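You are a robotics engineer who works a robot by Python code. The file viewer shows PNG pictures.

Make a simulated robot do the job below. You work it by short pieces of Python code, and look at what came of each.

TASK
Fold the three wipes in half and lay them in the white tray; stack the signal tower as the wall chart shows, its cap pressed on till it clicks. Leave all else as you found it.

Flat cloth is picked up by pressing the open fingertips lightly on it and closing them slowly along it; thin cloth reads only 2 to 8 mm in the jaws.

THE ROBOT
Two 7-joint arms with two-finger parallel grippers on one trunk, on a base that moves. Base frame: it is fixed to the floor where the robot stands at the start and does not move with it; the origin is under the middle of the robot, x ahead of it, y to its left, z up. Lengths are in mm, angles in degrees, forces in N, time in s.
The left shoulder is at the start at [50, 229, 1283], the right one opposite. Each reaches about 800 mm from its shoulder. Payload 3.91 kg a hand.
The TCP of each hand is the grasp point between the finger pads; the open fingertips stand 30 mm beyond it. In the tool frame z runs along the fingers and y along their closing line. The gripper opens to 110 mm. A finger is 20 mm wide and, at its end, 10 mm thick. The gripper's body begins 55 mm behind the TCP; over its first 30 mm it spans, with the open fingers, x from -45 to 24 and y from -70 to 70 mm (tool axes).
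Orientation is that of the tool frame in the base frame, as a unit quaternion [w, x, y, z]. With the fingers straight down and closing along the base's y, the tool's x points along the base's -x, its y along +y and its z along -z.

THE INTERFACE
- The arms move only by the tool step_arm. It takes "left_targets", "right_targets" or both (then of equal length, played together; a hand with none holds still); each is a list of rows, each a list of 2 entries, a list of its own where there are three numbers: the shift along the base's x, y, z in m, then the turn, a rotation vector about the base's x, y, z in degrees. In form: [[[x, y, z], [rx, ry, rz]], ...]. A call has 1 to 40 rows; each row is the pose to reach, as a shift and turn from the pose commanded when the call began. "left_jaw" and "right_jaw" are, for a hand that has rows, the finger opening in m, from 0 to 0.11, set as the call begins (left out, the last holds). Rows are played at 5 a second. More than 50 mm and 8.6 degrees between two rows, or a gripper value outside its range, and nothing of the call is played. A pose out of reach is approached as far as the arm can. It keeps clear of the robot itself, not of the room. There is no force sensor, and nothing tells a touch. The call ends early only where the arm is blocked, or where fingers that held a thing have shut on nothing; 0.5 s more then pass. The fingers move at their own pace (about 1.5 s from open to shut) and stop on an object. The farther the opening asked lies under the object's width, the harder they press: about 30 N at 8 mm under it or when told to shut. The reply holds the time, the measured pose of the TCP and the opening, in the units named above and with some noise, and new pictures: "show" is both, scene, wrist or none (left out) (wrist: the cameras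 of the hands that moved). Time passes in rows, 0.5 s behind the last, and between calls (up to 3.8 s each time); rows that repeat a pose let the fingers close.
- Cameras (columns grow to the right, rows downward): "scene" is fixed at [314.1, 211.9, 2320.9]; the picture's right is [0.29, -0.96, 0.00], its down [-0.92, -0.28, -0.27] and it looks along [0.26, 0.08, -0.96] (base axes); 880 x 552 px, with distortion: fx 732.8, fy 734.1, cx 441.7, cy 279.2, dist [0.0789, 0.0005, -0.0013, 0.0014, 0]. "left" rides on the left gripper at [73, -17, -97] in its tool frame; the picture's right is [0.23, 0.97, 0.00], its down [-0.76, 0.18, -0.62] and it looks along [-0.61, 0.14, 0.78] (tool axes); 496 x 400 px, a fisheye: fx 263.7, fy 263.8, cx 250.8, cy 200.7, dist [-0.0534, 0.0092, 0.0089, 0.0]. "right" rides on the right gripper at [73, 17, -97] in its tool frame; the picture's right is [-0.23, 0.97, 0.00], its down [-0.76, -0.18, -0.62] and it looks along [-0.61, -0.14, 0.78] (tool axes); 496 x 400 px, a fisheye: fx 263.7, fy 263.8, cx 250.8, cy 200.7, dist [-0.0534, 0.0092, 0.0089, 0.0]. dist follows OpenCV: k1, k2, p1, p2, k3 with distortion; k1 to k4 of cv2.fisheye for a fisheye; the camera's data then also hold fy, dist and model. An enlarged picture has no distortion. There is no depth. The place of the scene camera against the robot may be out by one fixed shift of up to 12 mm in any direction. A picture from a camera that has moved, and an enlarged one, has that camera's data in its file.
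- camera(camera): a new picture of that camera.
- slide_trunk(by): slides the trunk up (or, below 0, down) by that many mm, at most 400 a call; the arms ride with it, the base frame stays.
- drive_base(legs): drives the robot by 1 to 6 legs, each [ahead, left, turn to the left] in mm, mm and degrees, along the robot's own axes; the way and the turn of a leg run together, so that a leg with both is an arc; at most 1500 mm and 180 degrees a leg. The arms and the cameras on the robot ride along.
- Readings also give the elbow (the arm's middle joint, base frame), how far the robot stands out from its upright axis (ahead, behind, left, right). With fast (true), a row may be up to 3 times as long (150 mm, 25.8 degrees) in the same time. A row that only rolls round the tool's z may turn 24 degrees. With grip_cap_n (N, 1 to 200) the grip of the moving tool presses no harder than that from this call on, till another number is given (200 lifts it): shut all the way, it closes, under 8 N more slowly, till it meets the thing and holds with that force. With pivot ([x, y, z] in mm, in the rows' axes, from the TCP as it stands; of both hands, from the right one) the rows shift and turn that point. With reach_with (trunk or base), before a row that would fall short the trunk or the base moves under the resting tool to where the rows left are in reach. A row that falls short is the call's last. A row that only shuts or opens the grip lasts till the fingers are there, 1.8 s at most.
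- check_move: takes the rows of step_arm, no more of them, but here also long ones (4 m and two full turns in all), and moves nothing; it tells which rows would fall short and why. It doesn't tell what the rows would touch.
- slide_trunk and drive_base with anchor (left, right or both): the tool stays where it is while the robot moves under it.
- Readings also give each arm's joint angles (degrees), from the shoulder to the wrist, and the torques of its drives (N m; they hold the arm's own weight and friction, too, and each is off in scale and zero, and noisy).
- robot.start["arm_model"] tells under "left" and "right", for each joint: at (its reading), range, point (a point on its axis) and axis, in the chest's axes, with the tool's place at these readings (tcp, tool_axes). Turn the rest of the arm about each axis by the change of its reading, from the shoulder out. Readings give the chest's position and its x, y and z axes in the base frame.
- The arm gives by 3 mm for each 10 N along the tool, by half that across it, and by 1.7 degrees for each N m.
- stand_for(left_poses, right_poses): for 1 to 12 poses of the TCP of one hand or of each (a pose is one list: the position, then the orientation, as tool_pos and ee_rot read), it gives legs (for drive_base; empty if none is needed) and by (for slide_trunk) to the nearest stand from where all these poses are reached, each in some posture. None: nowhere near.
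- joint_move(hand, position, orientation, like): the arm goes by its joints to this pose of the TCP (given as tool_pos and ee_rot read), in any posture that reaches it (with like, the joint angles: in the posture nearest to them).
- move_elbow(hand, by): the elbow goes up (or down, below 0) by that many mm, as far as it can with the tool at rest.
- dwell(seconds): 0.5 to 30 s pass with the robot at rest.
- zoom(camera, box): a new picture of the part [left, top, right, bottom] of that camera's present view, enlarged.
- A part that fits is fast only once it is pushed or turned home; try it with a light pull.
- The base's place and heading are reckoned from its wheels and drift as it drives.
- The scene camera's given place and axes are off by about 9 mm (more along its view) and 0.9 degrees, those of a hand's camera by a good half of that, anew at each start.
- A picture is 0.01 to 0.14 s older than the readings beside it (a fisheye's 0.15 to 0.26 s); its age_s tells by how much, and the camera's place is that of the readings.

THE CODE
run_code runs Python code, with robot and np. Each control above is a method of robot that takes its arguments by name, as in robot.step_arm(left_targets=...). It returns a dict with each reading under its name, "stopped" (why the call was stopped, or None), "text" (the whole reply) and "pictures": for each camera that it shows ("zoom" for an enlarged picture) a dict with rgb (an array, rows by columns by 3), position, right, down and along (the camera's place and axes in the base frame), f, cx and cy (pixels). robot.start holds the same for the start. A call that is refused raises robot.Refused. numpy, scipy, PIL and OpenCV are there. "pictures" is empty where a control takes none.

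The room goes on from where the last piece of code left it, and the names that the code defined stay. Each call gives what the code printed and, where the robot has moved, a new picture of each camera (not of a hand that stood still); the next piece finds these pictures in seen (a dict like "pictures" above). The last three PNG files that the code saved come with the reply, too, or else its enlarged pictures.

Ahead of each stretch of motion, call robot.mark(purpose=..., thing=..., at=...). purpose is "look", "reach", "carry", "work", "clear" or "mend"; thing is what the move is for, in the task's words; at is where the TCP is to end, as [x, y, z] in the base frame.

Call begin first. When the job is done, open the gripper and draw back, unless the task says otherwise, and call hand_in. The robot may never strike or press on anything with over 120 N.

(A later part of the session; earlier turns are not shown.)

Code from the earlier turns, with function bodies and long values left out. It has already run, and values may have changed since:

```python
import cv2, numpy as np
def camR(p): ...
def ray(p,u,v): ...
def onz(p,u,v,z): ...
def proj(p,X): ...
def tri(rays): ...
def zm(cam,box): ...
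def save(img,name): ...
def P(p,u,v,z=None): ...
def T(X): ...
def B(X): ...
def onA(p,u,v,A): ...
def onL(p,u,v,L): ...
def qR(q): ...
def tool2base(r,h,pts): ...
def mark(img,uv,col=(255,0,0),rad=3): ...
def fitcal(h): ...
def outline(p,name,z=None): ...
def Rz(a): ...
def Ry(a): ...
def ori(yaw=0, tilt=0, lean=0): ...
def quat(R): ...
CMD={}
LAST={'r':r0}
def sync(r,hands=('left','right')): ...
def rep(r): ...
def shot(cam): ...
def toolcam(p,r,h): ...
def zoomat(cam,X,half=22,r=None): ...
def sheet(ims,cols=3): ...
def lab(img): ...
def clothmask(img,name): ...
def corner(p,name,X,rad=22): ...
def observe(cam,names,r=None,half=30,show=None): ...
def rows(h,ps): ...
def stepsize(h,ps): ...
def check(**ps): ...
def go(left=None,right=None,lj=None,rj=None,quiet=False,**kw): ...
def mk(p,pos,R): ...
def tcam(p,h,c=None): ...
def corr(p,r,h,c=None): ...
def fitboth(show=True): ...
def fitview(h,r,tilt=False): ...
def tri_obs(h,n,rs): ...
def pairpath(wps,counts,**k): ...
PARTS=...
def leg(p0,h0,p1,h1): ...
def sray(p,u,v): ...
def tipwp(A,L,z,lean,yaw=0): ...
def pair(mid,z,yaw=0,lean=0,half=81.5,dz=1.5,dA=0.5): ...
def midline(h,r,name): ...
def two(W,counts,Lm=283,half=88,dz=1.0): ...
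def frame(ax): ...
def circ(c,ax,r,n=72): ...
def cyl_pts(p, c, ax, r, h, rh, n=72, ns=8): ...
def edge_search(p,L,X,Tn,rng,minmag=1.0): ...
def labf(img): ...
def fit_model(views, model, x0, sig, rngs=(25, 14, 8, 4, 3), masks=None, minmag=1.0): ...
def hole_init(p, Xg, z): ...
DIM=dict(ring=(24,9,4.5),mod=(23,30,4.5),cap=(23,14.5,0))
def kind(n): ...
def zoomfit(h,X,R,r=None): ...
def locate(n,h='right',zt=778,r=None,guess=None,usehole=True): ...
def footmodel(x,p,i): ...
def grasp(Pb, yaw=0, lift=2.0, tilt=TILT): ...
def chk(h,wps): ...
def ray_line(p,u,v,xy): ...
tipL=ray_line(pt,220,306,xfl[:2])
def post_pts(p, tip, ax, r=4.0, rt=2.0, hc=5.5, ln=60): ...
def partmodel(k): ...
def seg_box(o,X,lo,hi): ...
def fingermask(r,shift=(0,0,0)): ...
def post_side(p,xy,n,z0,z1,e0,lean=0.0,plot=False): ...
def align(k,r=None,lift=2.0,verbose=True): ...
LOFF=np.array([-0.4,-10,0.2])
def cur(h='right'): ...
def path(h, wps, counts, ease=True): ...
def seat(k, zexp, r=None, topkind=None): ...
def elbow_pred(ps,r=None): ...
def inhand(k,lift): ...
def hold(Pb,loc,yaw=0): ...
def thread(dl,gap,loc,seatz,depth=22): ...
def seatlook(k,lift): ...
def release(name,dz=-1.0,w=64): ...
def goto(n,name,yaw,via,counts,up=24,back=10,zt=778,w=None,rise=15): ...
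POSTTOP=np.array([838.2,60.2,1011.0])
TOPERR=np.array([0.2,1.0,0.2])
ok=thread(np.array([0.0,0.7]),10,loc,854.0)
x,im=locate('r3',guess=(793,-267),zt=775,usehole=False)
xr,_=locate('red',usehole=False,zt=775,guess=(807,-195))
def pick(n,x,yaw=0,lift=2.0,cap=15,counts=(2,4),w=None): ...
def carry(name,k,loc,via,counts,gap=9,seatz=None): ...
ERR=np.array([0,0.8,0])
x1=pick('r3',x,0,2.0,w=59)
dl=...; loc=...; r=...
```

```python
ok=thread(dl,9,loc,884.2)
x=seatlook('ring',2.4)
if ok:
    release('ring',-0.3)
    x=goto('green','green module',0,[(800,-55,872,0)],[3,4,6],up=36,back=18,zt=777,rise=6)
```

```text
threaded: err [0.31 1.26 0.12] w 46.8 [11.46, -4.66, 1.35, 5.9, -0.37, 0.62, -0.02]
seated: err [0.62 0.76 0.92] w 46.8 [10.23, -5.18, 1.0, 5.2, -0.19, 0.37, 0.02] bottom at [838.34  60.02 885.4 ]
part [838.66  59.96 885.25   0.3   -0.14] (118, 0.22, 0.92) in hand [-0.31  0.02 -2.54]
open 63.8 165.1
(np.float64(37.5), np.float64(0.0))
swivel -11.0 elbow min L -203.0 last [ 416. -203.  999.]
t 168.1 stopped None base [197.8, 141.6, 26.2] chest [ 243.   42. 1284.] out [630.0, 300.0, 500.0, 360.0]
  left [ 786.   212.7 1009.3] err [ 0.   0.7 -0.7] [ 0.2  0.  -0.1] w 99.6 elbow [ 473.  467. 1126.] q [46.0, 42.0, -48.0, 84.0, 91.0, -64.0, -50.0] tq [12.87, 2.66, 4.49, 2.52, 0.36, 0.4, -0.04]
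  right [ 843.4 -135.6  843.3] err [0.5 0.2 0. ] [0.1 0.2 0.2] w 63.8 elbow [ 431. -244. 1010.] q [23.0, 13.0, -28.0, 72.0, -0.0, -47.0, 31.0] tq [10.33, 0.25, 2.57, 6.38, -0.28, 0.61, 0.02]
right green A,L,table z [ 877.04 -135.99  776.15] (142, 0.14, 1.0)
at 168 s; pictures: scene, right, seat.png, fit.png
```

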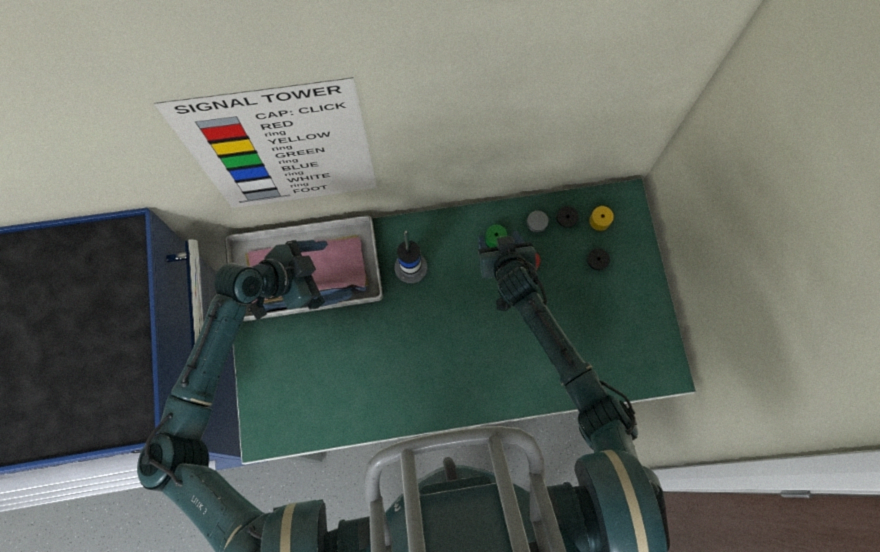

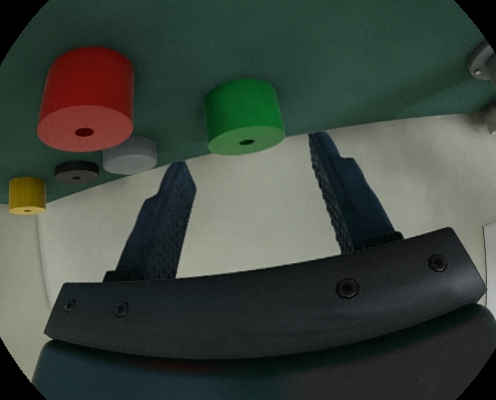

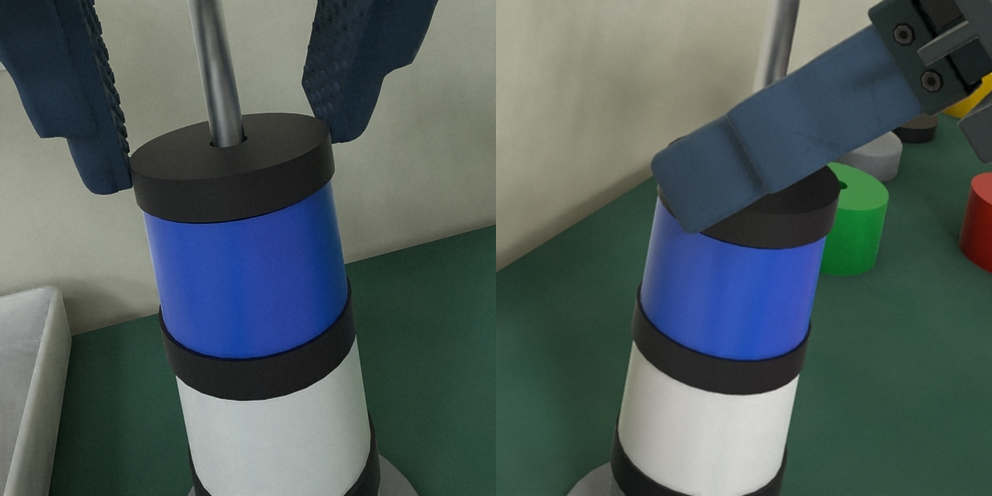

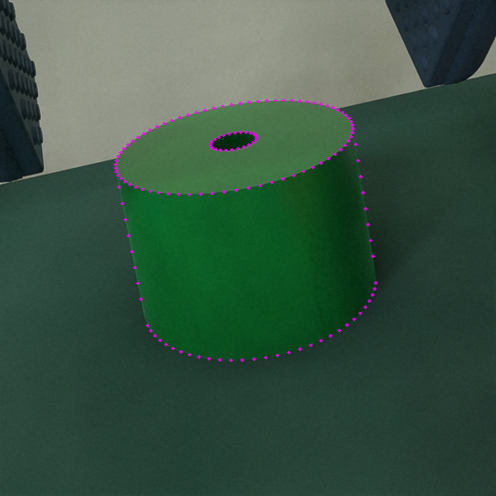

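```python
POSTTOP=np.array([838.6,59.5,1010.8]); ERR=np.array([0.1,0.9,0.1])
x1=pick('green',x+[-0.8,0,0.6],0,3.0)
if x1 is not None:
    loc=inhand('mod',3)
    r=carry('green module','mod',loc,[(875,-135,806),(860,-100,925),(843,-22,1022)],[2,4,4,4],seatz=894)
    dl,gap,o=align('mod',lift=3)
```

```text
swivel -27.0 elbow min L -238.0 last [ 451. -227. 1020.]
right green A,L,table z [ 876.88 -134.72  775.04] (140, 0.2, 0.99)
corner against part [-0.43 -1.27  4.83] err [0.43 0.79 0.26] elbow [ 452. -226. 1019.]
width 44.9
in hand [-0.82  0.2  -2.08] tilt [0.11 0.06] (120, 0.07, 1.0)
(np.float64(37.4), np.float64(0.0))
swivel -25.0 elbow min L -241.0 last [ 510. -150. 1064.]
t 174.4 stopped None base [197.8, 141.6, 26.2] chest [ 243.   42. 1284.] out [610.0, 300.0, 500.0, 300.0]
  left [ 786.   212.7 1009.3] err [ 0.   0.7 -0.7] [ 0.2  0.  -0.1] w 99.6 elbow [ 473.  467. 1126.] q [46.0, 42.0, -48.0, 84.0, 91.0, -64.0, -50.0] tq [12.93, 2.73, 4.66, 2.53, 0.32, 0.43, -0.01]
  right [ 825.5   59.3 1049.7] err [ 0.4  1.  -0.3] [-0.1  0.   0. ] w 44.9 elbow [ 499. -132. 1056.] q [39.0, -8.0, -39.0, 85.0, -10.0, -85.0, 39.0] tq [12.22, -4.93, 2.08, 5.65, -0.38, 0.65, -0.04]
right part [ 840.91   58.88 1015.25    8.24   -2.72] (118, 0.76, 0.69) post side 0.64 r 4.10 lean -0.0025 q 4.0
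left part [ 837.55   50.86 1021.36   -0.27   -0.19] (43, 0.07, 1.0) post side 0.32 r 3.95 lean -0.0025 q 6.1
post minus part [0.1  0.64] gap 10.2 in hand [ 1.27 -0.39 -6.15] tilt R [ 8.24 -2.72] L [-0.27 -0.19] post in right frame [841.01  59.52] 1005.1
at 174 s; pictures: scene, right, align.png
```

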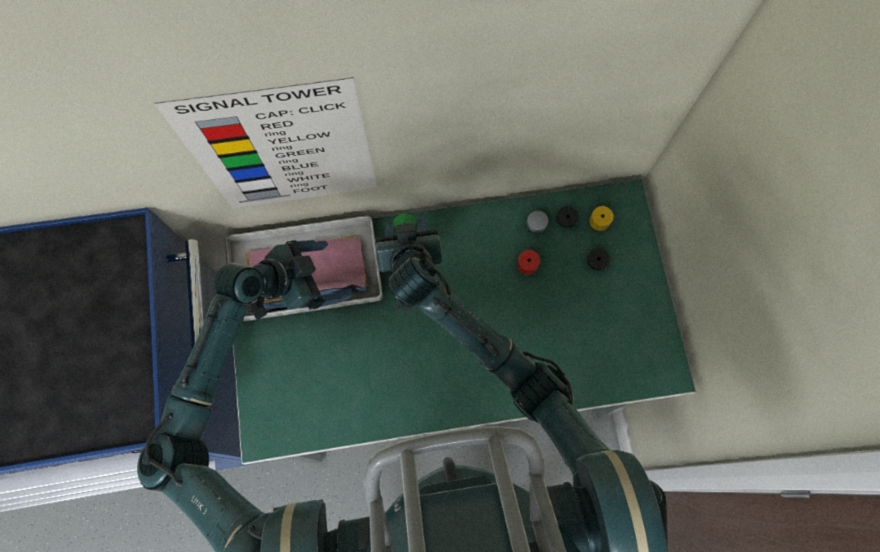

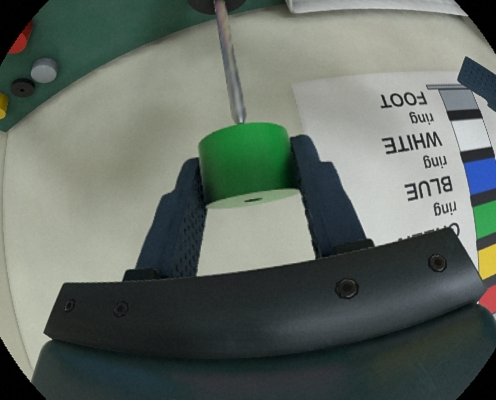

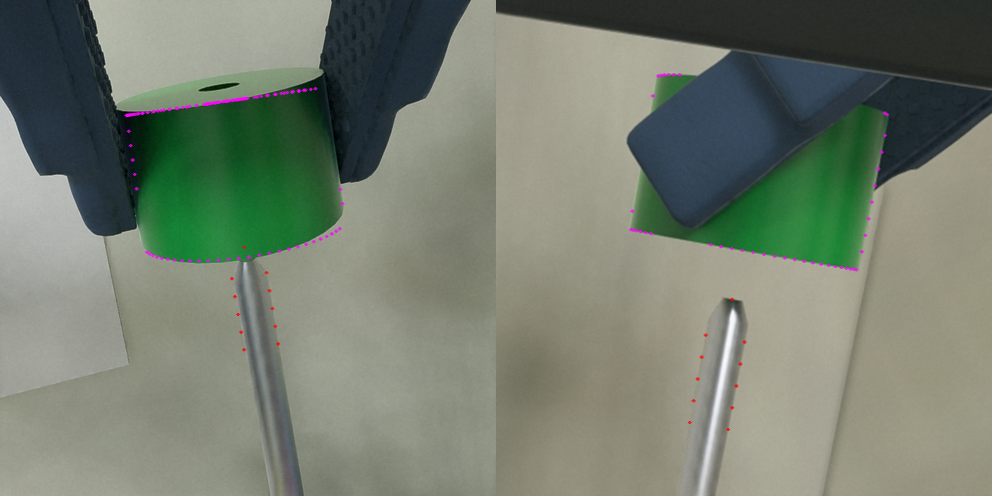

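```python
def align(k,loc,r=None,verbose=True):
    r=LAST['r'] if r is None else r; R,hh,rh=DIM[k]
    g=T(tool2base(r,'right',loc)[0])
    out={};ims=[]
    for h in('right','left'):
        gg=g+(LOFF if h=='left' else 0)
        p=zoomfit(h,gg+[0,0,hh/2-14],48,r)
        x,q,im=fit_model([p],partmodel(k),[*gg,0,0],[4,4,4,3,3],rngs=(25,14,8,4,3,3) if h=='left' else (6,4,3,3),masks=fingermask(r,LOFF if h=='left' else (0,0,0)))
        d=x[:2]-T(p['position'])[:2]; d/=np.linalg.norm(d); n=np.array([-d[1],d[0]])
        if h=='left':
            t0=ray_line(p,*proj(p,B(tipL))[0],x[:2]); e0=(t0[:2]-x[:2])@n; z0=t0[2]
        else: e0=(POSTTOP[:2]-x[:2])@n; z0=POSTTOP[2]
        zu=min(z0-7,x[2]-9)
        if STACKTOP>985: z1=max(zu-18,STACKTOP+1)
        else: z1=zu-18
        e,rr,ln,qq,_=post_side(p,x[:2],n,z1,zu,e0)
        if h=='left' and x[2]>z0+3:
            L=labf(p['rgb']); X=B(np.array([[*(x[:2]+(e+a)*n),z0] for a in(-1,-.5,0,.5,1)])); uv,_,ok=edge_search(p,L,X,np.tile(B([*n,0]),(5,1)),14)
            z0=np.median([ray_line(p,*w,x[:2])[2] for w in uv])
        im=mark(im[0],proj(p,B(np.array([[*(x[:2]+(e+sg*rr+ln*(z-zu))*n),z] for sg in(-1,1) for z in np.linspace(z1,zu,5)]+[[*(x[:2]+e*n),z0]]))),(255,0,0),1)
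        out[h]=(x,(e,z0),n,d); ims.append(im[::-1,::-1])
        if verbose: print(h,'part',x,q,'post side %.2f r %.2f lean %.4f q %.1f'%(e,rr,ln,qq))
    N=np.array([out[h][2] for h in out]); e=np.array([out[h][1][0] for h in out]); dl=np.linalg.solve(N,e)
    gap=out['left'][0][2]-out['left'][1][1]
    print('post minus part',dl,'gap',round(gap,1),'moved in hand',out['right'][0][:3]-g,'post in right frame',out['right'][0][:2]+dl,(out['right'][0][2]-gap).round(1))
    save(np.hstack(ims),'align.png'); return dl,gap,out
STACKTOP=894; LOFF=np.array([-0.8,-9,1.0])
dl,gap,o=align('mod',loc)
```

```text
right part [ 838.92   59.33 1019.29    0.      0.1 ] (120, 0.09, 1.0) post side 0.38 r 4.05 lean -0.0000 q 5.3
left part [ 837.56   50.69 1021.31   -0.24   -0.21] (42, 0.07, 1.0) post side 0.32 r 3.95 lean -0.0025 q 6.8
post minus part [0.21 0.35] gap 10.1 moved in hand [ 0.1  -0.14 -0.03] post in right frame [839.13  59.68] 1009.2
at 174 s; pictures: align.png
```

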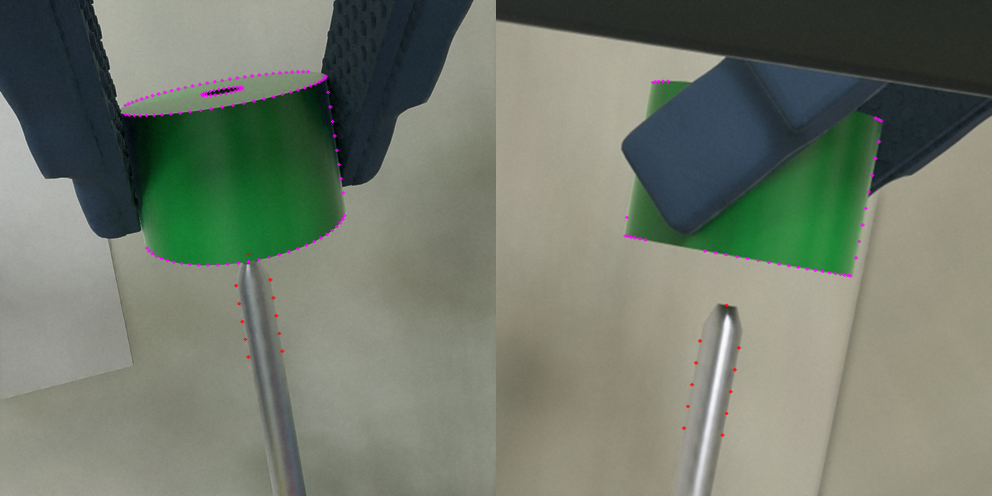

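```python
ok=thread(dl*[1,0.5],9,loc,893.6)
x=seatlook('mod',2.1)
PARTS.update(r4=(794,-351),yellow=(881,-374),r5=(902,-303),cap=(901,-233))
if ok:
    release('green module',-0.3)
    x=goto('r4','ring',-8,[(775,-75,895,-2),(772,-250,850,-6)],[3,4,5,6],up=26,zt=776,rise=5)
```

```text
threaded: err [0.28 0.93 0.24] w 44.9 [11.91, -4.08, 2.07, 5.57, -0.38, 0.61, -0.03]
seated: err [0.42 0.92 0.24] w 44.9 [11.03, -4.77, 2.16, 5.93, -0.38, 0.56, -0.11] bottom at [838.38  60.27 894.14]
part [838.34  60.23 894.11  -0.02  -0.1 ] (118, 0.1, 0.92) in hand [-0.86  0.16 -2.11]
open 63.9 179.3
(np.float64(42.9), np.float64(0.8))
swivel -19.0 elbow min L -271.0 last [ 343. -271.  990.]
t 183.2 stopped None base [197.8, 141.6, 26.2] chest [ 243.   42. 1284.] out [610.0, 300.0, 500.0, 490.0]
  left [ 785.9  212.6 1009.2] err [-0.1  0.6 -0.8] [ 0.2  0.  -0.1] w 99.6 elbow [ 473.  467. 1126.] q [46.0, 42.0, -48.0, 84.0, 91.0, -64.0, -50.0] tq [13.35, 3.17, 4.51, 2.71, 0.33, 0.38, -0.04]
  right [ 770.7 -347.9  831.8] err [ 0.8  0.7 -0.4] [0.2 0.3 0.2] w 63.9 elbow [ 352. -380. 1047.] q [9.0, 40.0, -23.0, 81.0, 18.0, -37.0, 34.0] tq [7.9, 6.98, 4.84, 4.7, -0.17, 0.59, -0.07]
right r4 A,L,table z [ 794.63 -353.72  772.11] (141, 0.25, 0.95)
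at 183 s; pictures: scene, right, seat.png, fit.png
```

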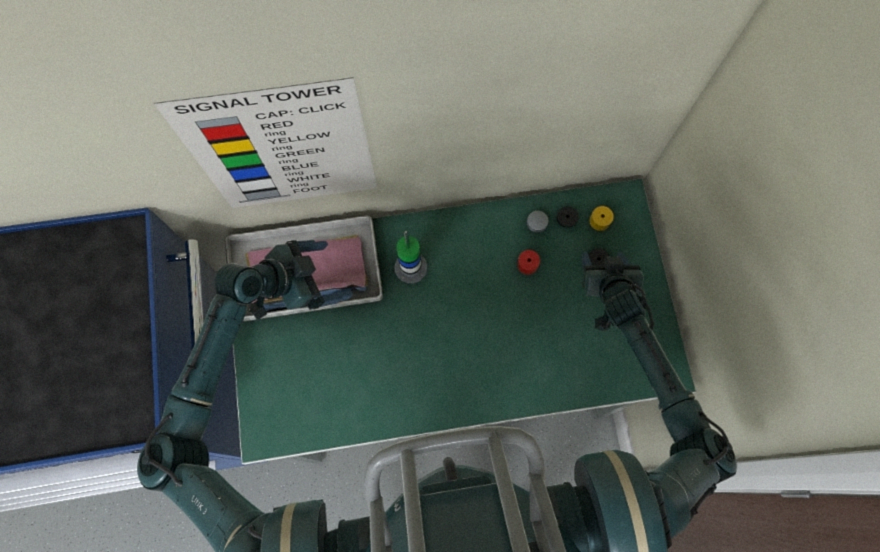

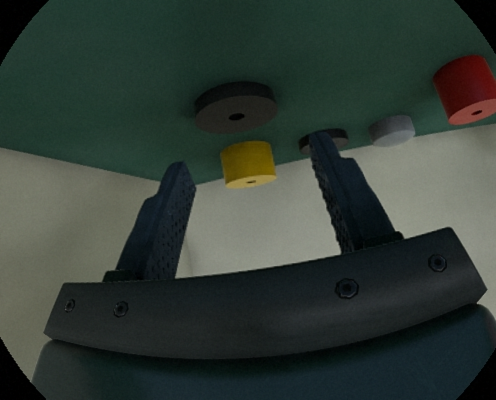

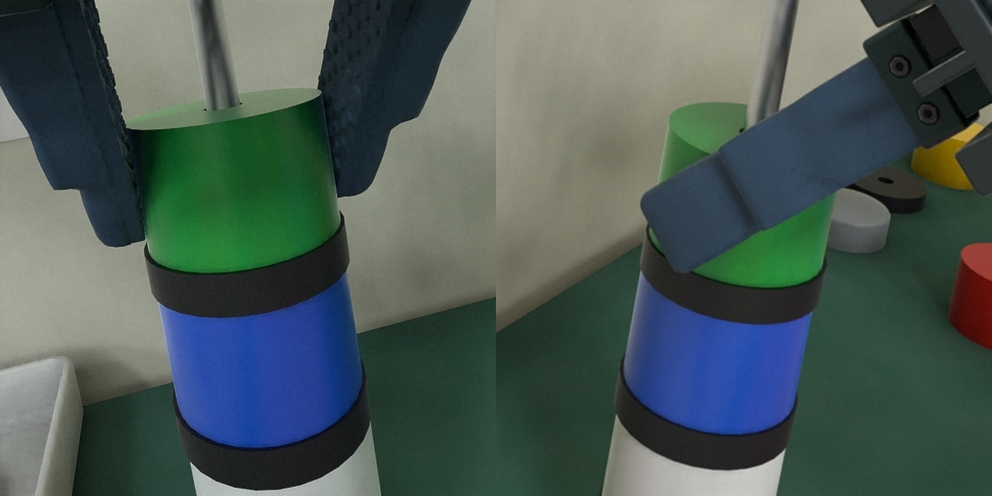

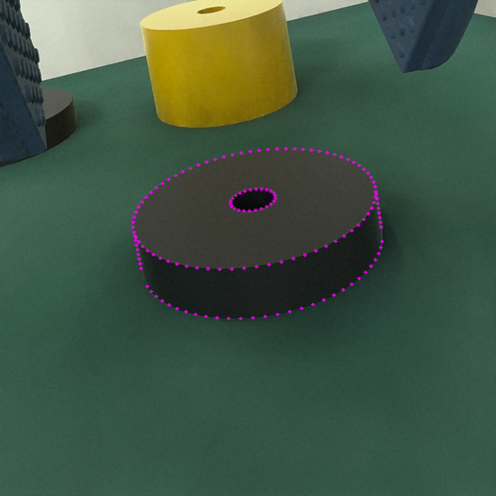

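```python
POSTTOP=np.array([838.8,59.5,1010.6])
x1=pick('r4',np.array([794.5,-351.7,774.9]),-8,2.0)
if x1 is not None:
    loc=inhand('ring',2)
    lift=-(T(tool2base(LAST['r'],'right',loc)[0])-T(tool2base(LAST['r'],'right',(10,0,30))[0]))[2]
    if lift<4:
        r=carry('ring','ring',loc,[(795,-349,802,-8),(800,-275,868,-6),(812,-140,975,-3),(830,-20,1023)],[2,3,4,4,4],seatz=924)
        dl,gap,o=align('ring',loc)
```

```text
swivel -58.0 elbow min L -376.0 last [ 367. -368. 1043.]
right r4 A,L,table z [ 794.59 -349.31  774.99] (141, 0.18, 0.94)
corner against part [ 0.58 -1.89  1.86] err [0.62 1.27 0.12] elbow [ 367. -364. 1039.]
width 46.8
in hand [-1.69  0.39 -1.34] tilt [ 0.2  -0.18] (118, 0.1, 0.98)
(np.float64(45.9), np.float64(0.8))
swivel -56.0 elbow min L -381.0 last [ 562. -207. 1129.]
t 190.5 stopped None base [197.8, 141.6, 26.2] chest [ 243.   42. 1284.] out [620.0, 300.0, 500.0, 300.0]
  left [ 786.   212.6 1009.2] err [-0.   0.6 -0.8] [ 0.2  0.  -0.1] w 99.6 elbow [ 473.  467. 1126.] q [46.0, 42.0, -48.0, 84.0, 91.0, -64.0, -50.0] tq [12.74, 3.06, 4.55, 2.54, 0.33, 0.41, -0.01]
  right [ 826.5   59.4 1048.8] err [ 0.3  1.1 -0.2] [-0.1 -0.1  0.2] w 46.8 elbow [ 515. -155. 1066.] q [43.0, -3.0, -45.0, 85.0, -4.0, -86.0, 45.0] tq [12.33, -3.71, 3.26, 5.3, -0.4, 0.54, -0.03]
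right part [ 839.54   59.46 1018.95   -0.16    0.06] (120, 0.08, 0.99) post side -0.01 r 4.10 lean -0.0000 q 4.3
left part [ 838.24   50.2  1020.28   -0.31   -0.29] (54, 0.06, 1.0) post side -0.19 r 3.95 lean -0.0025 q 6.7
post minus part [-0.21  0.02] gap 9.3 moved in hand [ 0.6  -0.11 -0.24] post in right frame [839.33  59.48] 1009.6
at 191 s; pictures: scene, right, align.png
```

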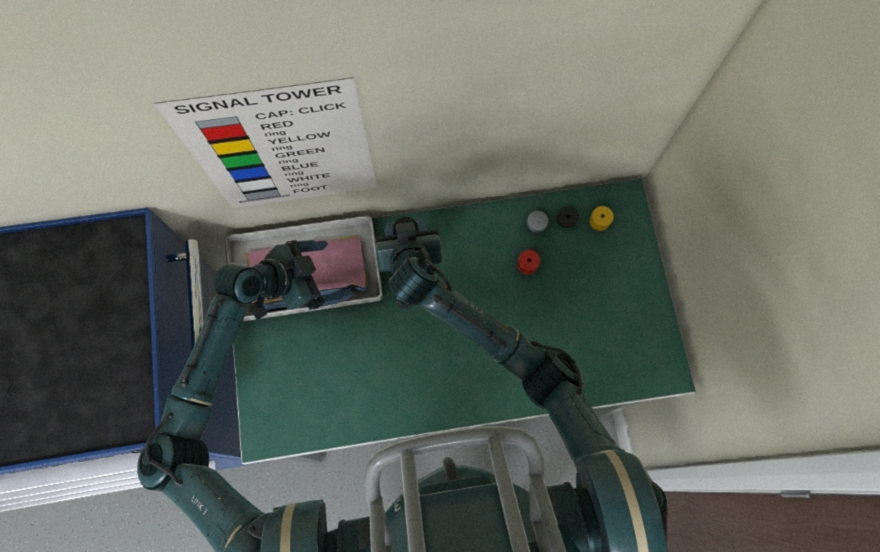

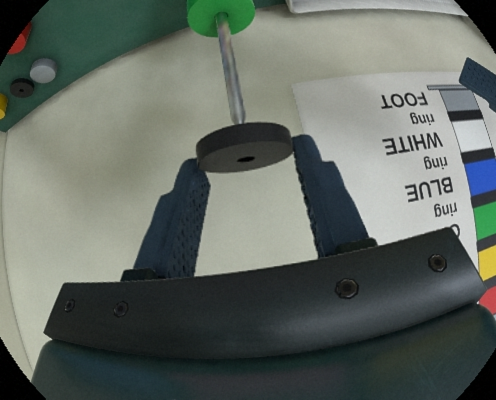

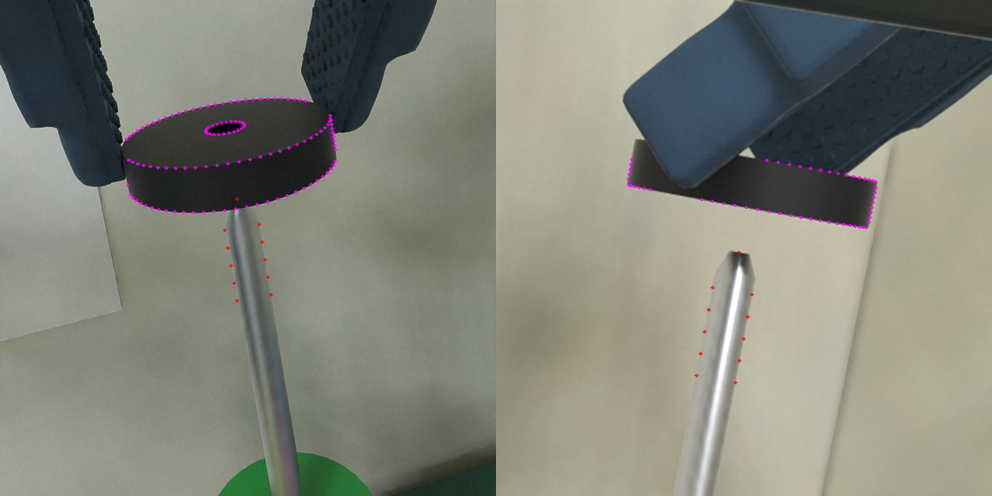

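```python
def goto(n,name,yaw,via,counts,up=24,back=10,zt=778,w=None,rise=15):
    robot.mark(purpose='reach',thing=name,at=B(grasp((*PARTS[n],zt),yaw)[0]).round().tolist())
    c=cur(); Rg=CMD['right'][1]; hv=np.array([*PARTS[n],zt+up])-Rz(yaw)@[back,0,0]-ERR
    pr=path('right',[(c+[-45,-2,rise],Rg)]+[grasp(v[:3],v[3]) for v in via]+[grasp(hv+[-1,1,4],yaw),grasp(hv,yaw)],list(counts)+[2]); print(stepsize('right',pr)); elbow_pred(pr)
    for p,R in pr:
        t=T(p+R@[-10,0,30]); assert abs(t[1]-60)<7 or t[0]<837.5-26 or t[1]<60-24-47,t
    r=go(right=pr,rj=w)
    x,im=locate(n,usehole=False,zt=zt); save(im[::-1,::-1],'fit.png'); return x
ok=thread(dl,9,loc,923.7)
x=seatlook('ring',1.5)
if ok:
    release('ring',-0.3)
    x=goto('yellow','yellow module',-10,[(785,-80,925,-2),(815,-260,875,-7)],[3,4,5,5],up=36,back=18,zt=774.5,rise=5)
```

```text
threaded: err [ 0.13  0.77 -0.13] w 46.8 [11.94, -3.43, 2.75, 5.33, -0.43, 0.53, -0.07]
seated: err [ 0.42  0.53 -0.13] w 46.8 [11.37, -4.06, 2.35, 5.86, -0.44, 0.41, 0.01] bottom at [838.48  59.56 923.89]
part [838.72  59.52 923.74   0.12   0.12] (117, 0.27, 0.79) in hand [-1.48  0.09 -1.5 ]
open 63.8 194.9
(np.float64(44.4), np.float64(1.0))
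swivel -27.0 elbow min L -303.0 last [ 424. -302. 1027.]
t 198.9 stopped None base [197.8, 141.6, 26.2] chest [ 243.   42. 1284.] out [640.0, 300.0, 500.0, 480.0]
  left [ 786.   212.6 1009.3] err [-0.   0.6 -0.7] [ 0.2  0.  -0.1] w 99.6 elbow [ 473.  467. 1126.] q [46.0, 42.0, -48.0, 84.0, 91.0, -64.0, -50.0] tq [13.03, 2.9, 4.72, 2.5, 0.36, 0.4, -0.02]
  right [ 849.7 -368.5  841.6] err [0.4 0.8 0.9] [0.2 0.2 0. ] w 63.8 elbow [ 431. -361. 1066.] q [28.0, 36.0, -33.0, 61.0, 26.0, -33.0, 29.0] tq [10.56, 6.01, 4.32, 3.83, -0.2, 0.68, -0.02]
right yellow A,L,table z [ 883.61 -373.38  774.43] (142, 0.23, 0.99)
at 199 s; pictures: scene, right, seat.png, fit.png
```

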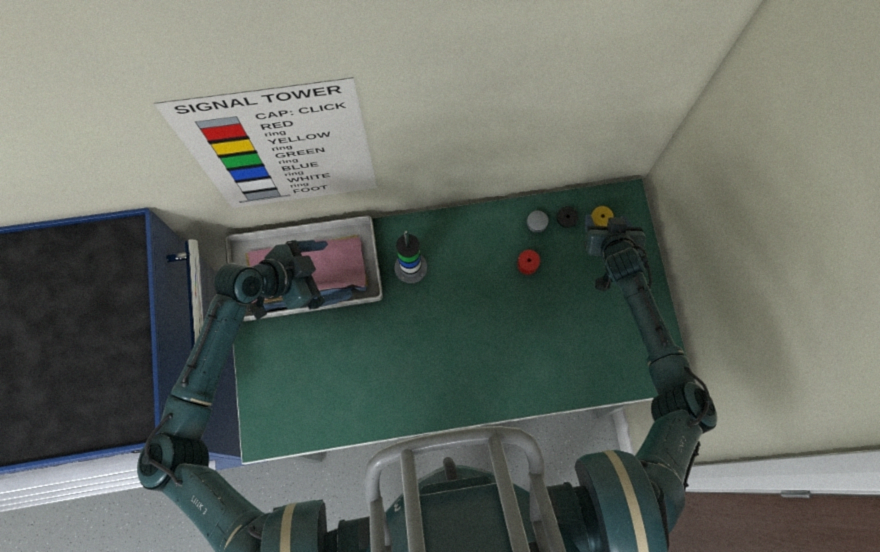

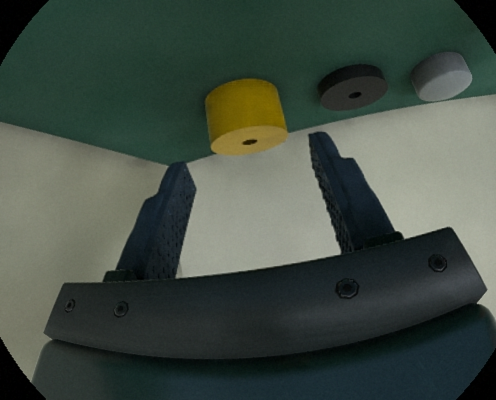

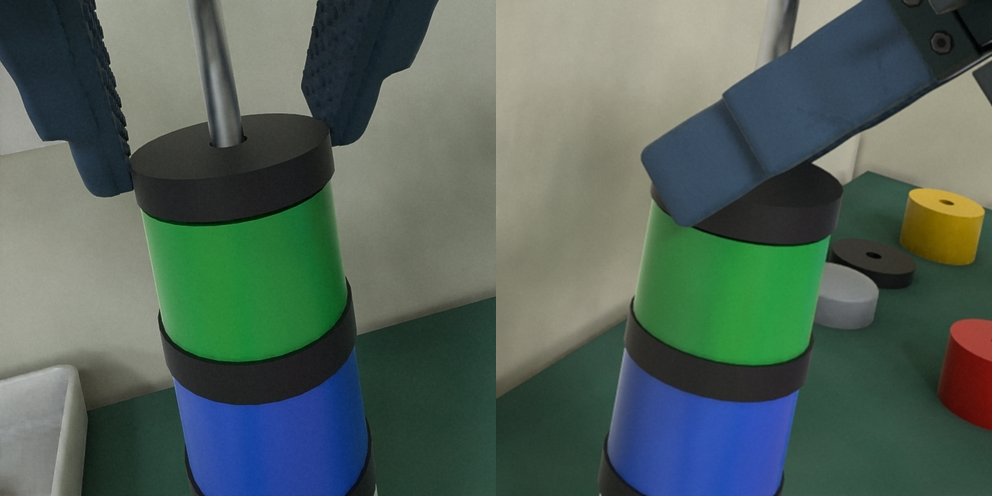

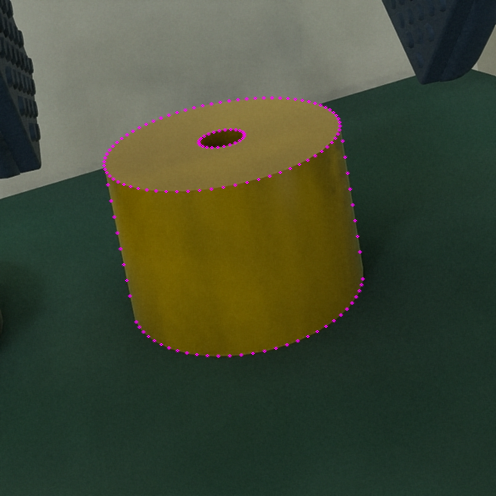

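```python
x5,_=locate('r5',zt=775,usehole=False); xc,_=locate('cap',zt=775,usehole=False)
PARTS['r5']=tuple(x5[:2]); PARTS['cap']=tuple(xc[:2])
ERR=np.array([0.4,0.9,0.2]); POSTTOP=np.array([838.9,59.5,1010.4])
x1=pick('yellow',x+[-0.4,0,0.6],-10,3.0,w=60)
if x1 is not None:
    loc=inhand('mod',3)
    r=carry('yellow module','mod',loc,[(881,-371,803,-10),(868,-295,868,-8),(850,-150,975,-4),(840,-20,1023)],[2,3,4,4,4],seatz=933)
    dl,gap,o=align('mod',loc)
```

```text
right r5 A,L,table z [ 901.87 -302.43  773.84] (141, 0.23, 0.96)
right cap A,L,table z [ 898.86 -234.39  774.34] (118, 0.49, 0.9)
swivel -57.0 elbow min L -351.0 last [ 466. -331. 1069.]
right yellow A,L,table z [ 883.49 -372.08  774.22] (141, 0.35, 0.96)
corner against part [-0.4  -1.63  3.63] err [0.13 0.61 0.08] elbow [ 465. -330. 1067.]
width 45.1
in hand [ 0.    0.18 -2.66] tilt [0.32 0.11] (120, 0.07, 1.0)
(np.float64(48.0), np.float64(1.0))
swivel -56.0 elbow min L -363.0 last [ 561. -207. 1127.]
t 205.6 stopped None base [197.8, 141.6, 26.2] chest [ 243.   42. 1284.] out [610.0, 300.0, 500.0, 300.0]
  left [ 786.   212.6 1009.2] err [-0.   0.6 -0.8] [ 0.2  0.  -0.1] w 99.6 elbow [ 473.  467. 1126.] q [46.0, 42.0, -48.0, 84.0, 91.0, -64.0, -50.0] tq [12.95, 3.07, 4.56, 2.58, 0.35, 0.39, -0.03]
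  right [ 824.8   59.7 1050.1] err [ 0.2  1.3 -0. ] [-0.1  0.2  0.1] w 44.9 elbow [ 527. -170. 1079.] q [46.0, 0.0, -50.0, 85.0, 1.0, -86.0, 50.0] tq [12.48, -3.66, 3.83, 5.2, -0.56, 0.51, 0.0]
right part [ 838.94   59.7  1019.02    0.2     0.28] (120, 0.09, 1.0) post side 0.55 r 4.10 lean -0.0000 q 4.1
left part [ 838.51   50.63 1020.57   -0.13    0.06] (45, 0.06, 1.0) post side -0.60 r 3.95 lean -0.0025 q 6.0
post minus part [-0.9   0.67] gap 9.4 moved in hand [ 0.1  -0.11 -0.09] post in right frame [838.03  60.37] 1009.6
at 206 s; pictures: scene, right, align.png
```

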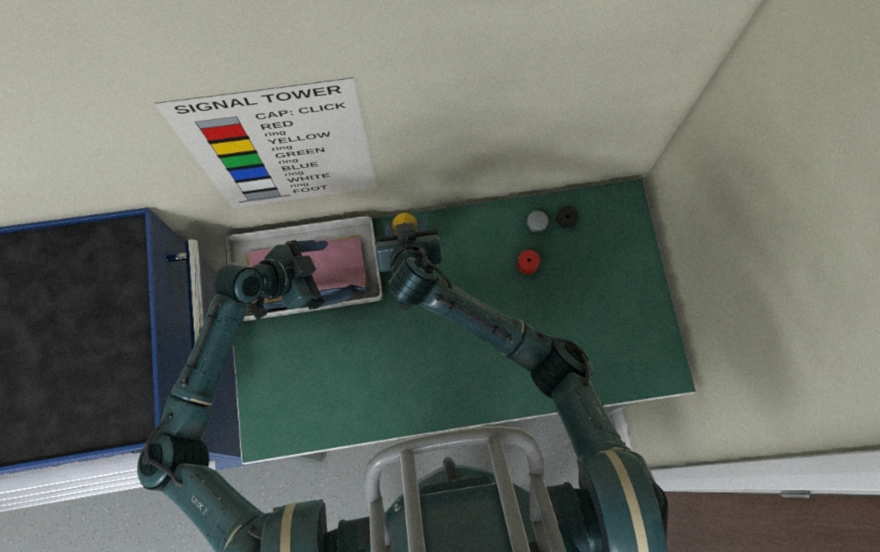

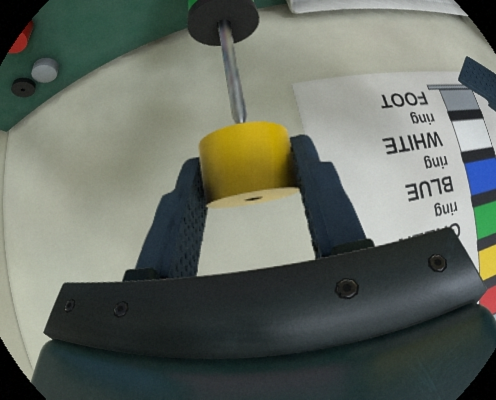

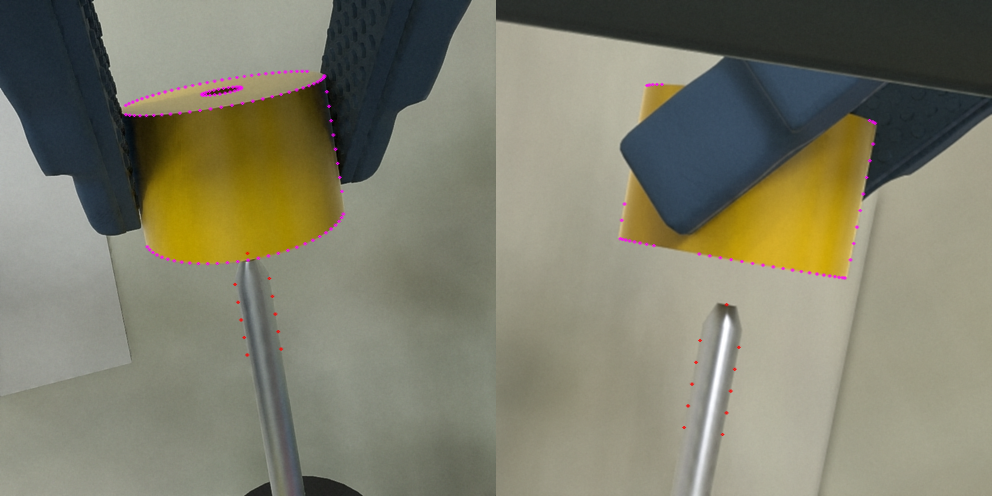

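```python
ok=thread(dl*[1,0.6],9,loc,932.5)
x=seatlook('mod',2.7)
if ok:
    release('yellow module',-0.3)
    x=goto('r5','ring',-4,[(790,-80,930,-1),(835,-225,870,-3)],[3,4,4,5],up=28,back=12,zt=775,rise=5,w=58)
    xc,_=locate('cap',zt=775,usehole=False)
```

```text
threaded: err [0.32 1.1  0.15] w 44.9 [12.47, -3.07, 3.86, 5.42, -0.5, 0.47, -0.06]
seated: err [ 0.12  0.83 -0.35] w 44.9 [11.47, -3.6, 3.16, 5.52, -0.48, 0.36, -0.03] bottom at [837.78  60.07 932.45]
part [837.63  60.03 932.39   0.1    0.17] (117, 0.1, 0.92) in hand [-0.17  0.14 -2.72]
open 63.9 210.0
(np.float64(45.4), np.float64(0.5))
swivel -34.0 elbow min L -304.0 last [ 449. -294. 1037.]
t 213.9 stopped None base [197.8, 141.6, 26.2] chest [ 243.   42. 1284.] out [660.0, 300.0, 500.0, 450.0]
  left [ 785.9  212.7 1009.3] err [-0.1  0.7 -0.7] [ 0.2  0.  -0.1] w 99.6 elbow [ 473.  467. 1126.] q [46.0, 42.0, -48.0, 84.0, 91.0, -64.0, -50.0] tq [13.07, 2.93, 4.4, 2.71, 0.32, 0.41, -0.07]
  right [ 875.2 -301.1  832.9] err [-0.2  0.4 -0.2] [0.2 0.3 0.2] w 58.8 elbow [ 463. -337. 1070.] q [35.0, 32.0, -44.0, 56.0, 26.0, -31.0, 30.0] tq [11.73, 4.21, 4.0, 3.96, -0.18, 0.64, 0.0]
right r5 A,L,table z [ 901.69 -301.37  774.1 ] (141, 0.3, 0.98)
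right cap A,L,table z [ 899.01 -232.77  774.55] (118, 0.37, 0.94)
at 214 s; pictures: scene, right, seat.png, fit.png
```

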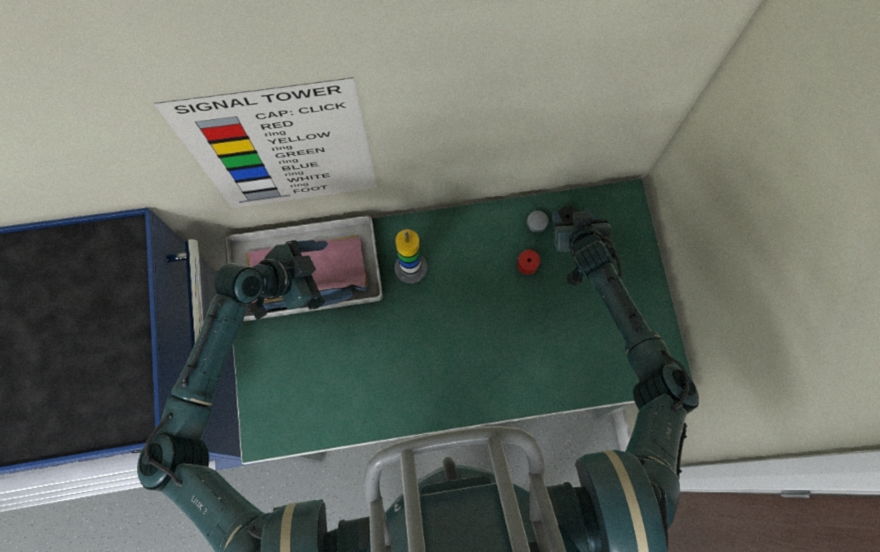

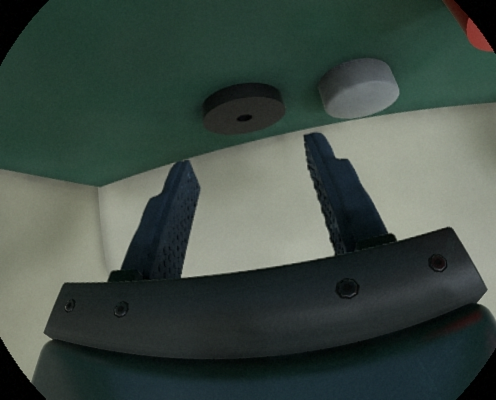

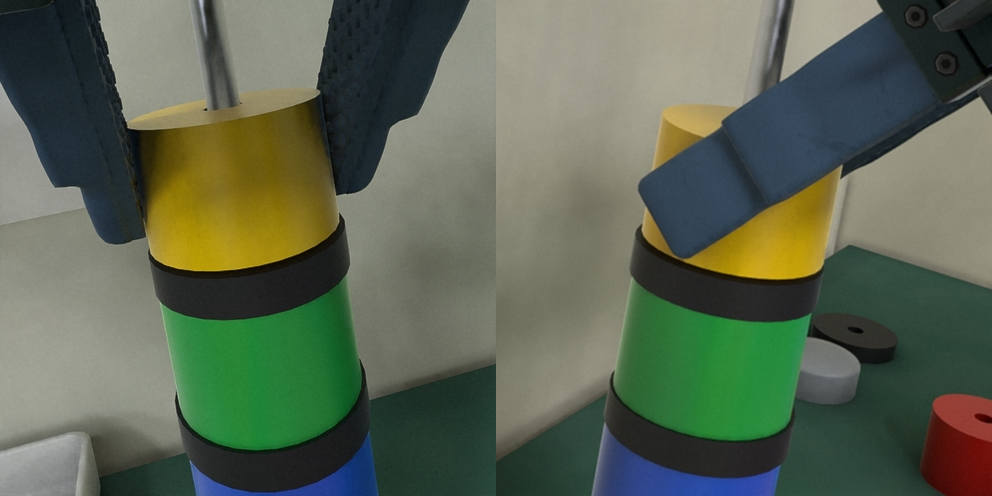

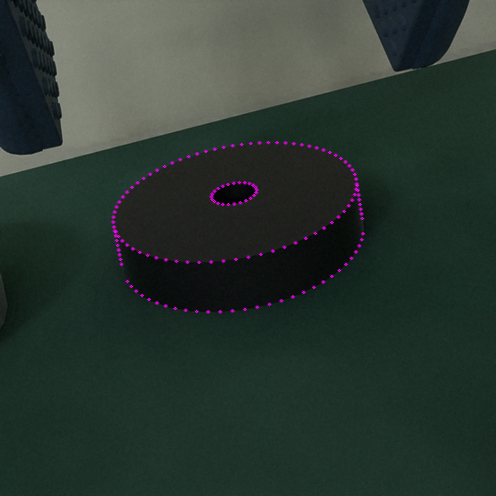

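```python
PARTS['cap']=tuple(xc[:2]); capz=zoomfit('right',(*PARTS['cap'],782),32); save(cv2.resize(capz['rgb'],None,fx=1.5,fy=1.5,interpolation=cv2.INTER_CUBIC)[::-1,::-1],'cap.png')
ERR=np.array([0.1,0.7,0.0]); POSTTOP=np.array([838.5,60.0,1010.2]); STACKTOP=963
x1=pick('r5',x+[-0.2,0.4,0.7],-4,2.0)
if x1 is not None:
    loc=inhand('ring',2)
    r=carry('ring','ring',loc,[(900,-301,803,-4),(880,-245,875,-3),(855,-130,980,-2),(840,-20,1023)],[2,3,4,4,4],seatz=963)
    dl,gap,o=align('ring',loc)
```

```text
swivel -59.0 elbow min L -329.0 last [ 484. -310. 1071.]
right r5 A,L,table z [ 902.21 -301.28  773.86] (140, 0.26, 0.96)
corner against part [-1.15  0.29  3.28] err [-0.15  0.63  0.41] elbow [ 483. -310. 1070.]
width 46.6
in hand [ 0.07  0.23 -1.69] tilt [ 0.33 -0.03] (116, 0.19, 0.93)
(np.float64(42.3), np.float64(0.5))
swivel -58.0 elbow min L -357.0 last [ 565. -211. 1134.]
t 220.5 stopped None base [197.8, 141.6, 26.2] chest [ 243.   42. 1284.] out [610.0, 300.0, 500.0, 300.0]
  left [ 786.   212.6 1009.3] err [-0.   0.6 -0.7] [ 0.2  0.  -0.1] w 99.6 elbow [ 473.  467. 1127.] q [46.0, 42.0, -48.0, 84.0, 91.0, -64.0, -50.0] tq [13.07, 3.15, 4.44, 2.62, 0.31, 0.37, -0.01]
  right [ 824.3   59.9 1049.5] err [0.2 1.1 0.5] [-0.   0.   0.2] w 46.4 elbow [ 536. -181. 1089.] q [49.0, 2.0, -54.0, 85.0, 4.0, -86.0, 54.0] tq [12.51, -2.57, 4.04, 4.73, -0.52, 0.44, -0.04]
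right part [ 839.07   59.91 1019.27    0.04    0.16] (115, 0.07, 0.99) post side -0.54 r 4.10 lean -0.0000 q 4.7
left part [ 838.73   50.38 1020.84   -0.15   -0.27] (56, 0.05, 1.0) post side -0.71 r 3.95 lean -0.0025 q 6.9
post minus part [-0.58 -0.46] gap 9.8 moved in hand [ 0.54 -0.22 -0.25] post in right frame [838.49  59.45] 1009.5
at 221 s; pictures: scene, right, cap.png, align.png
```

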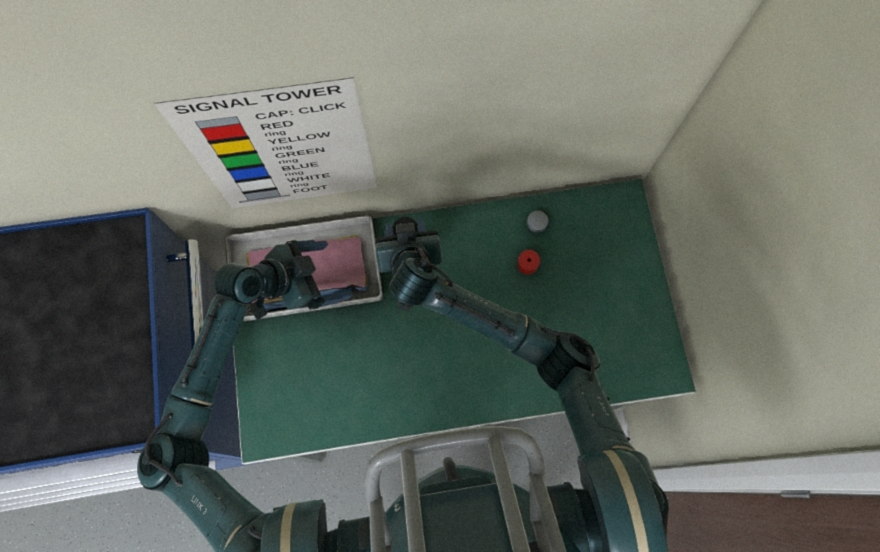

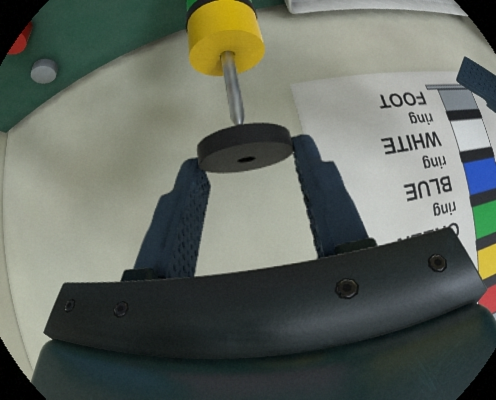

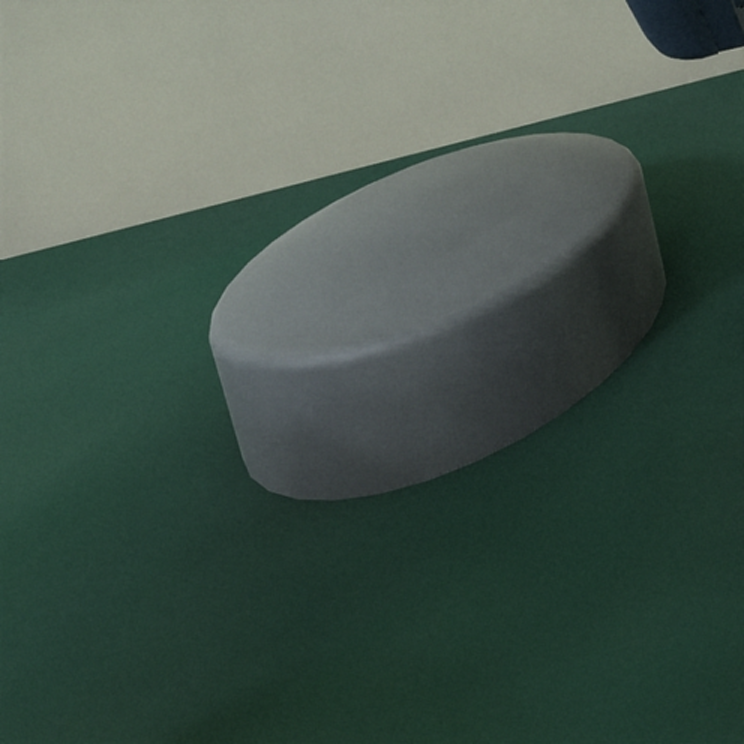

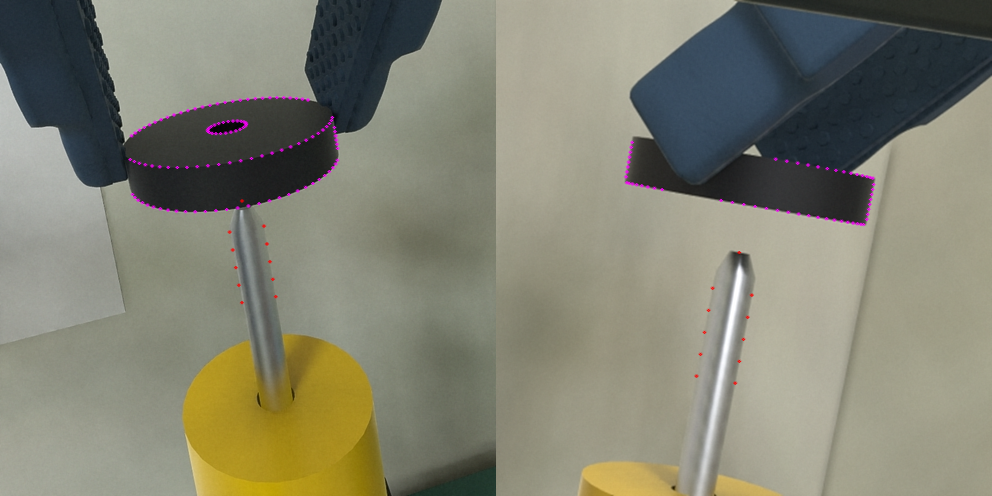

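```python
ok=thread(dl,9,loc,962.0,depth=18)
x=seatlook('ring',1.9)
if ok:
    release('ring',-0.3)
    x=goto('red','red module',0,[(782,-60,940,0)],[3,4,7],up=36,back=18,zt=776.5,rise=4)
```

```text
threaded: err [-0.18  0.84  0.43] w 46.4 [12.49, -2.46, 3.92, 4.6, -0.54, 0.42, -0.07]
seated: err [ 0.23  0.39 -0.37] w 46.4 [12.21, -3.35, 4.17, 5.13, -0.57, 0.46, 0.02] bottom at [837.9   59.3  961.94]
part [838.11  59.11 961.8    0.02   0.07] (108, 0.19, 0.82) in hand [ 0.26  0.04 -1.83]
open 64.4 224.5
(np.float64(39.1), np.float64(0.0))
swivel -40.0 elbow min L -322.0 last [ 368. -319. 1012.]
t 228.1 stopped None base [197.8, 141.6, 26.2] chest [ 243.   42. 1283.] out [610.0, 300.0, 500.0, 490.0]
  left [ 786.   212.6 1009.3] err [-0.   0.6 -0.7] [ 0.2  0.  -0.1] w 99.6 elbow [ 473.  467. 1126.] q [46.0, 42.0, -48.0, 84.0, 91.0, -64.0, -50.0] tq [12.84, 2.83, 4.71, 2.69, 0.31, 0.38, 0.02]
  right [ 774.7 -195.9  842.4] err [ 0.2  0.8 -0.4] [ 0.1  0.1 -0.2] w 64.4 elbow [ 407. -367. 1056.] q [23.0, 38.0, -52.0, 89.0, 5.0, -46.0, 58.0] tq [9.44, 3.97, 4.78, 4.33, -0.33, 0.29, -0.04]
right red A,L,table z [ 807.64 -195.13  775.38] (142, 0.17, 0.99)
at 228 s; pictures: scene, right, seat.png, fit.png
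```

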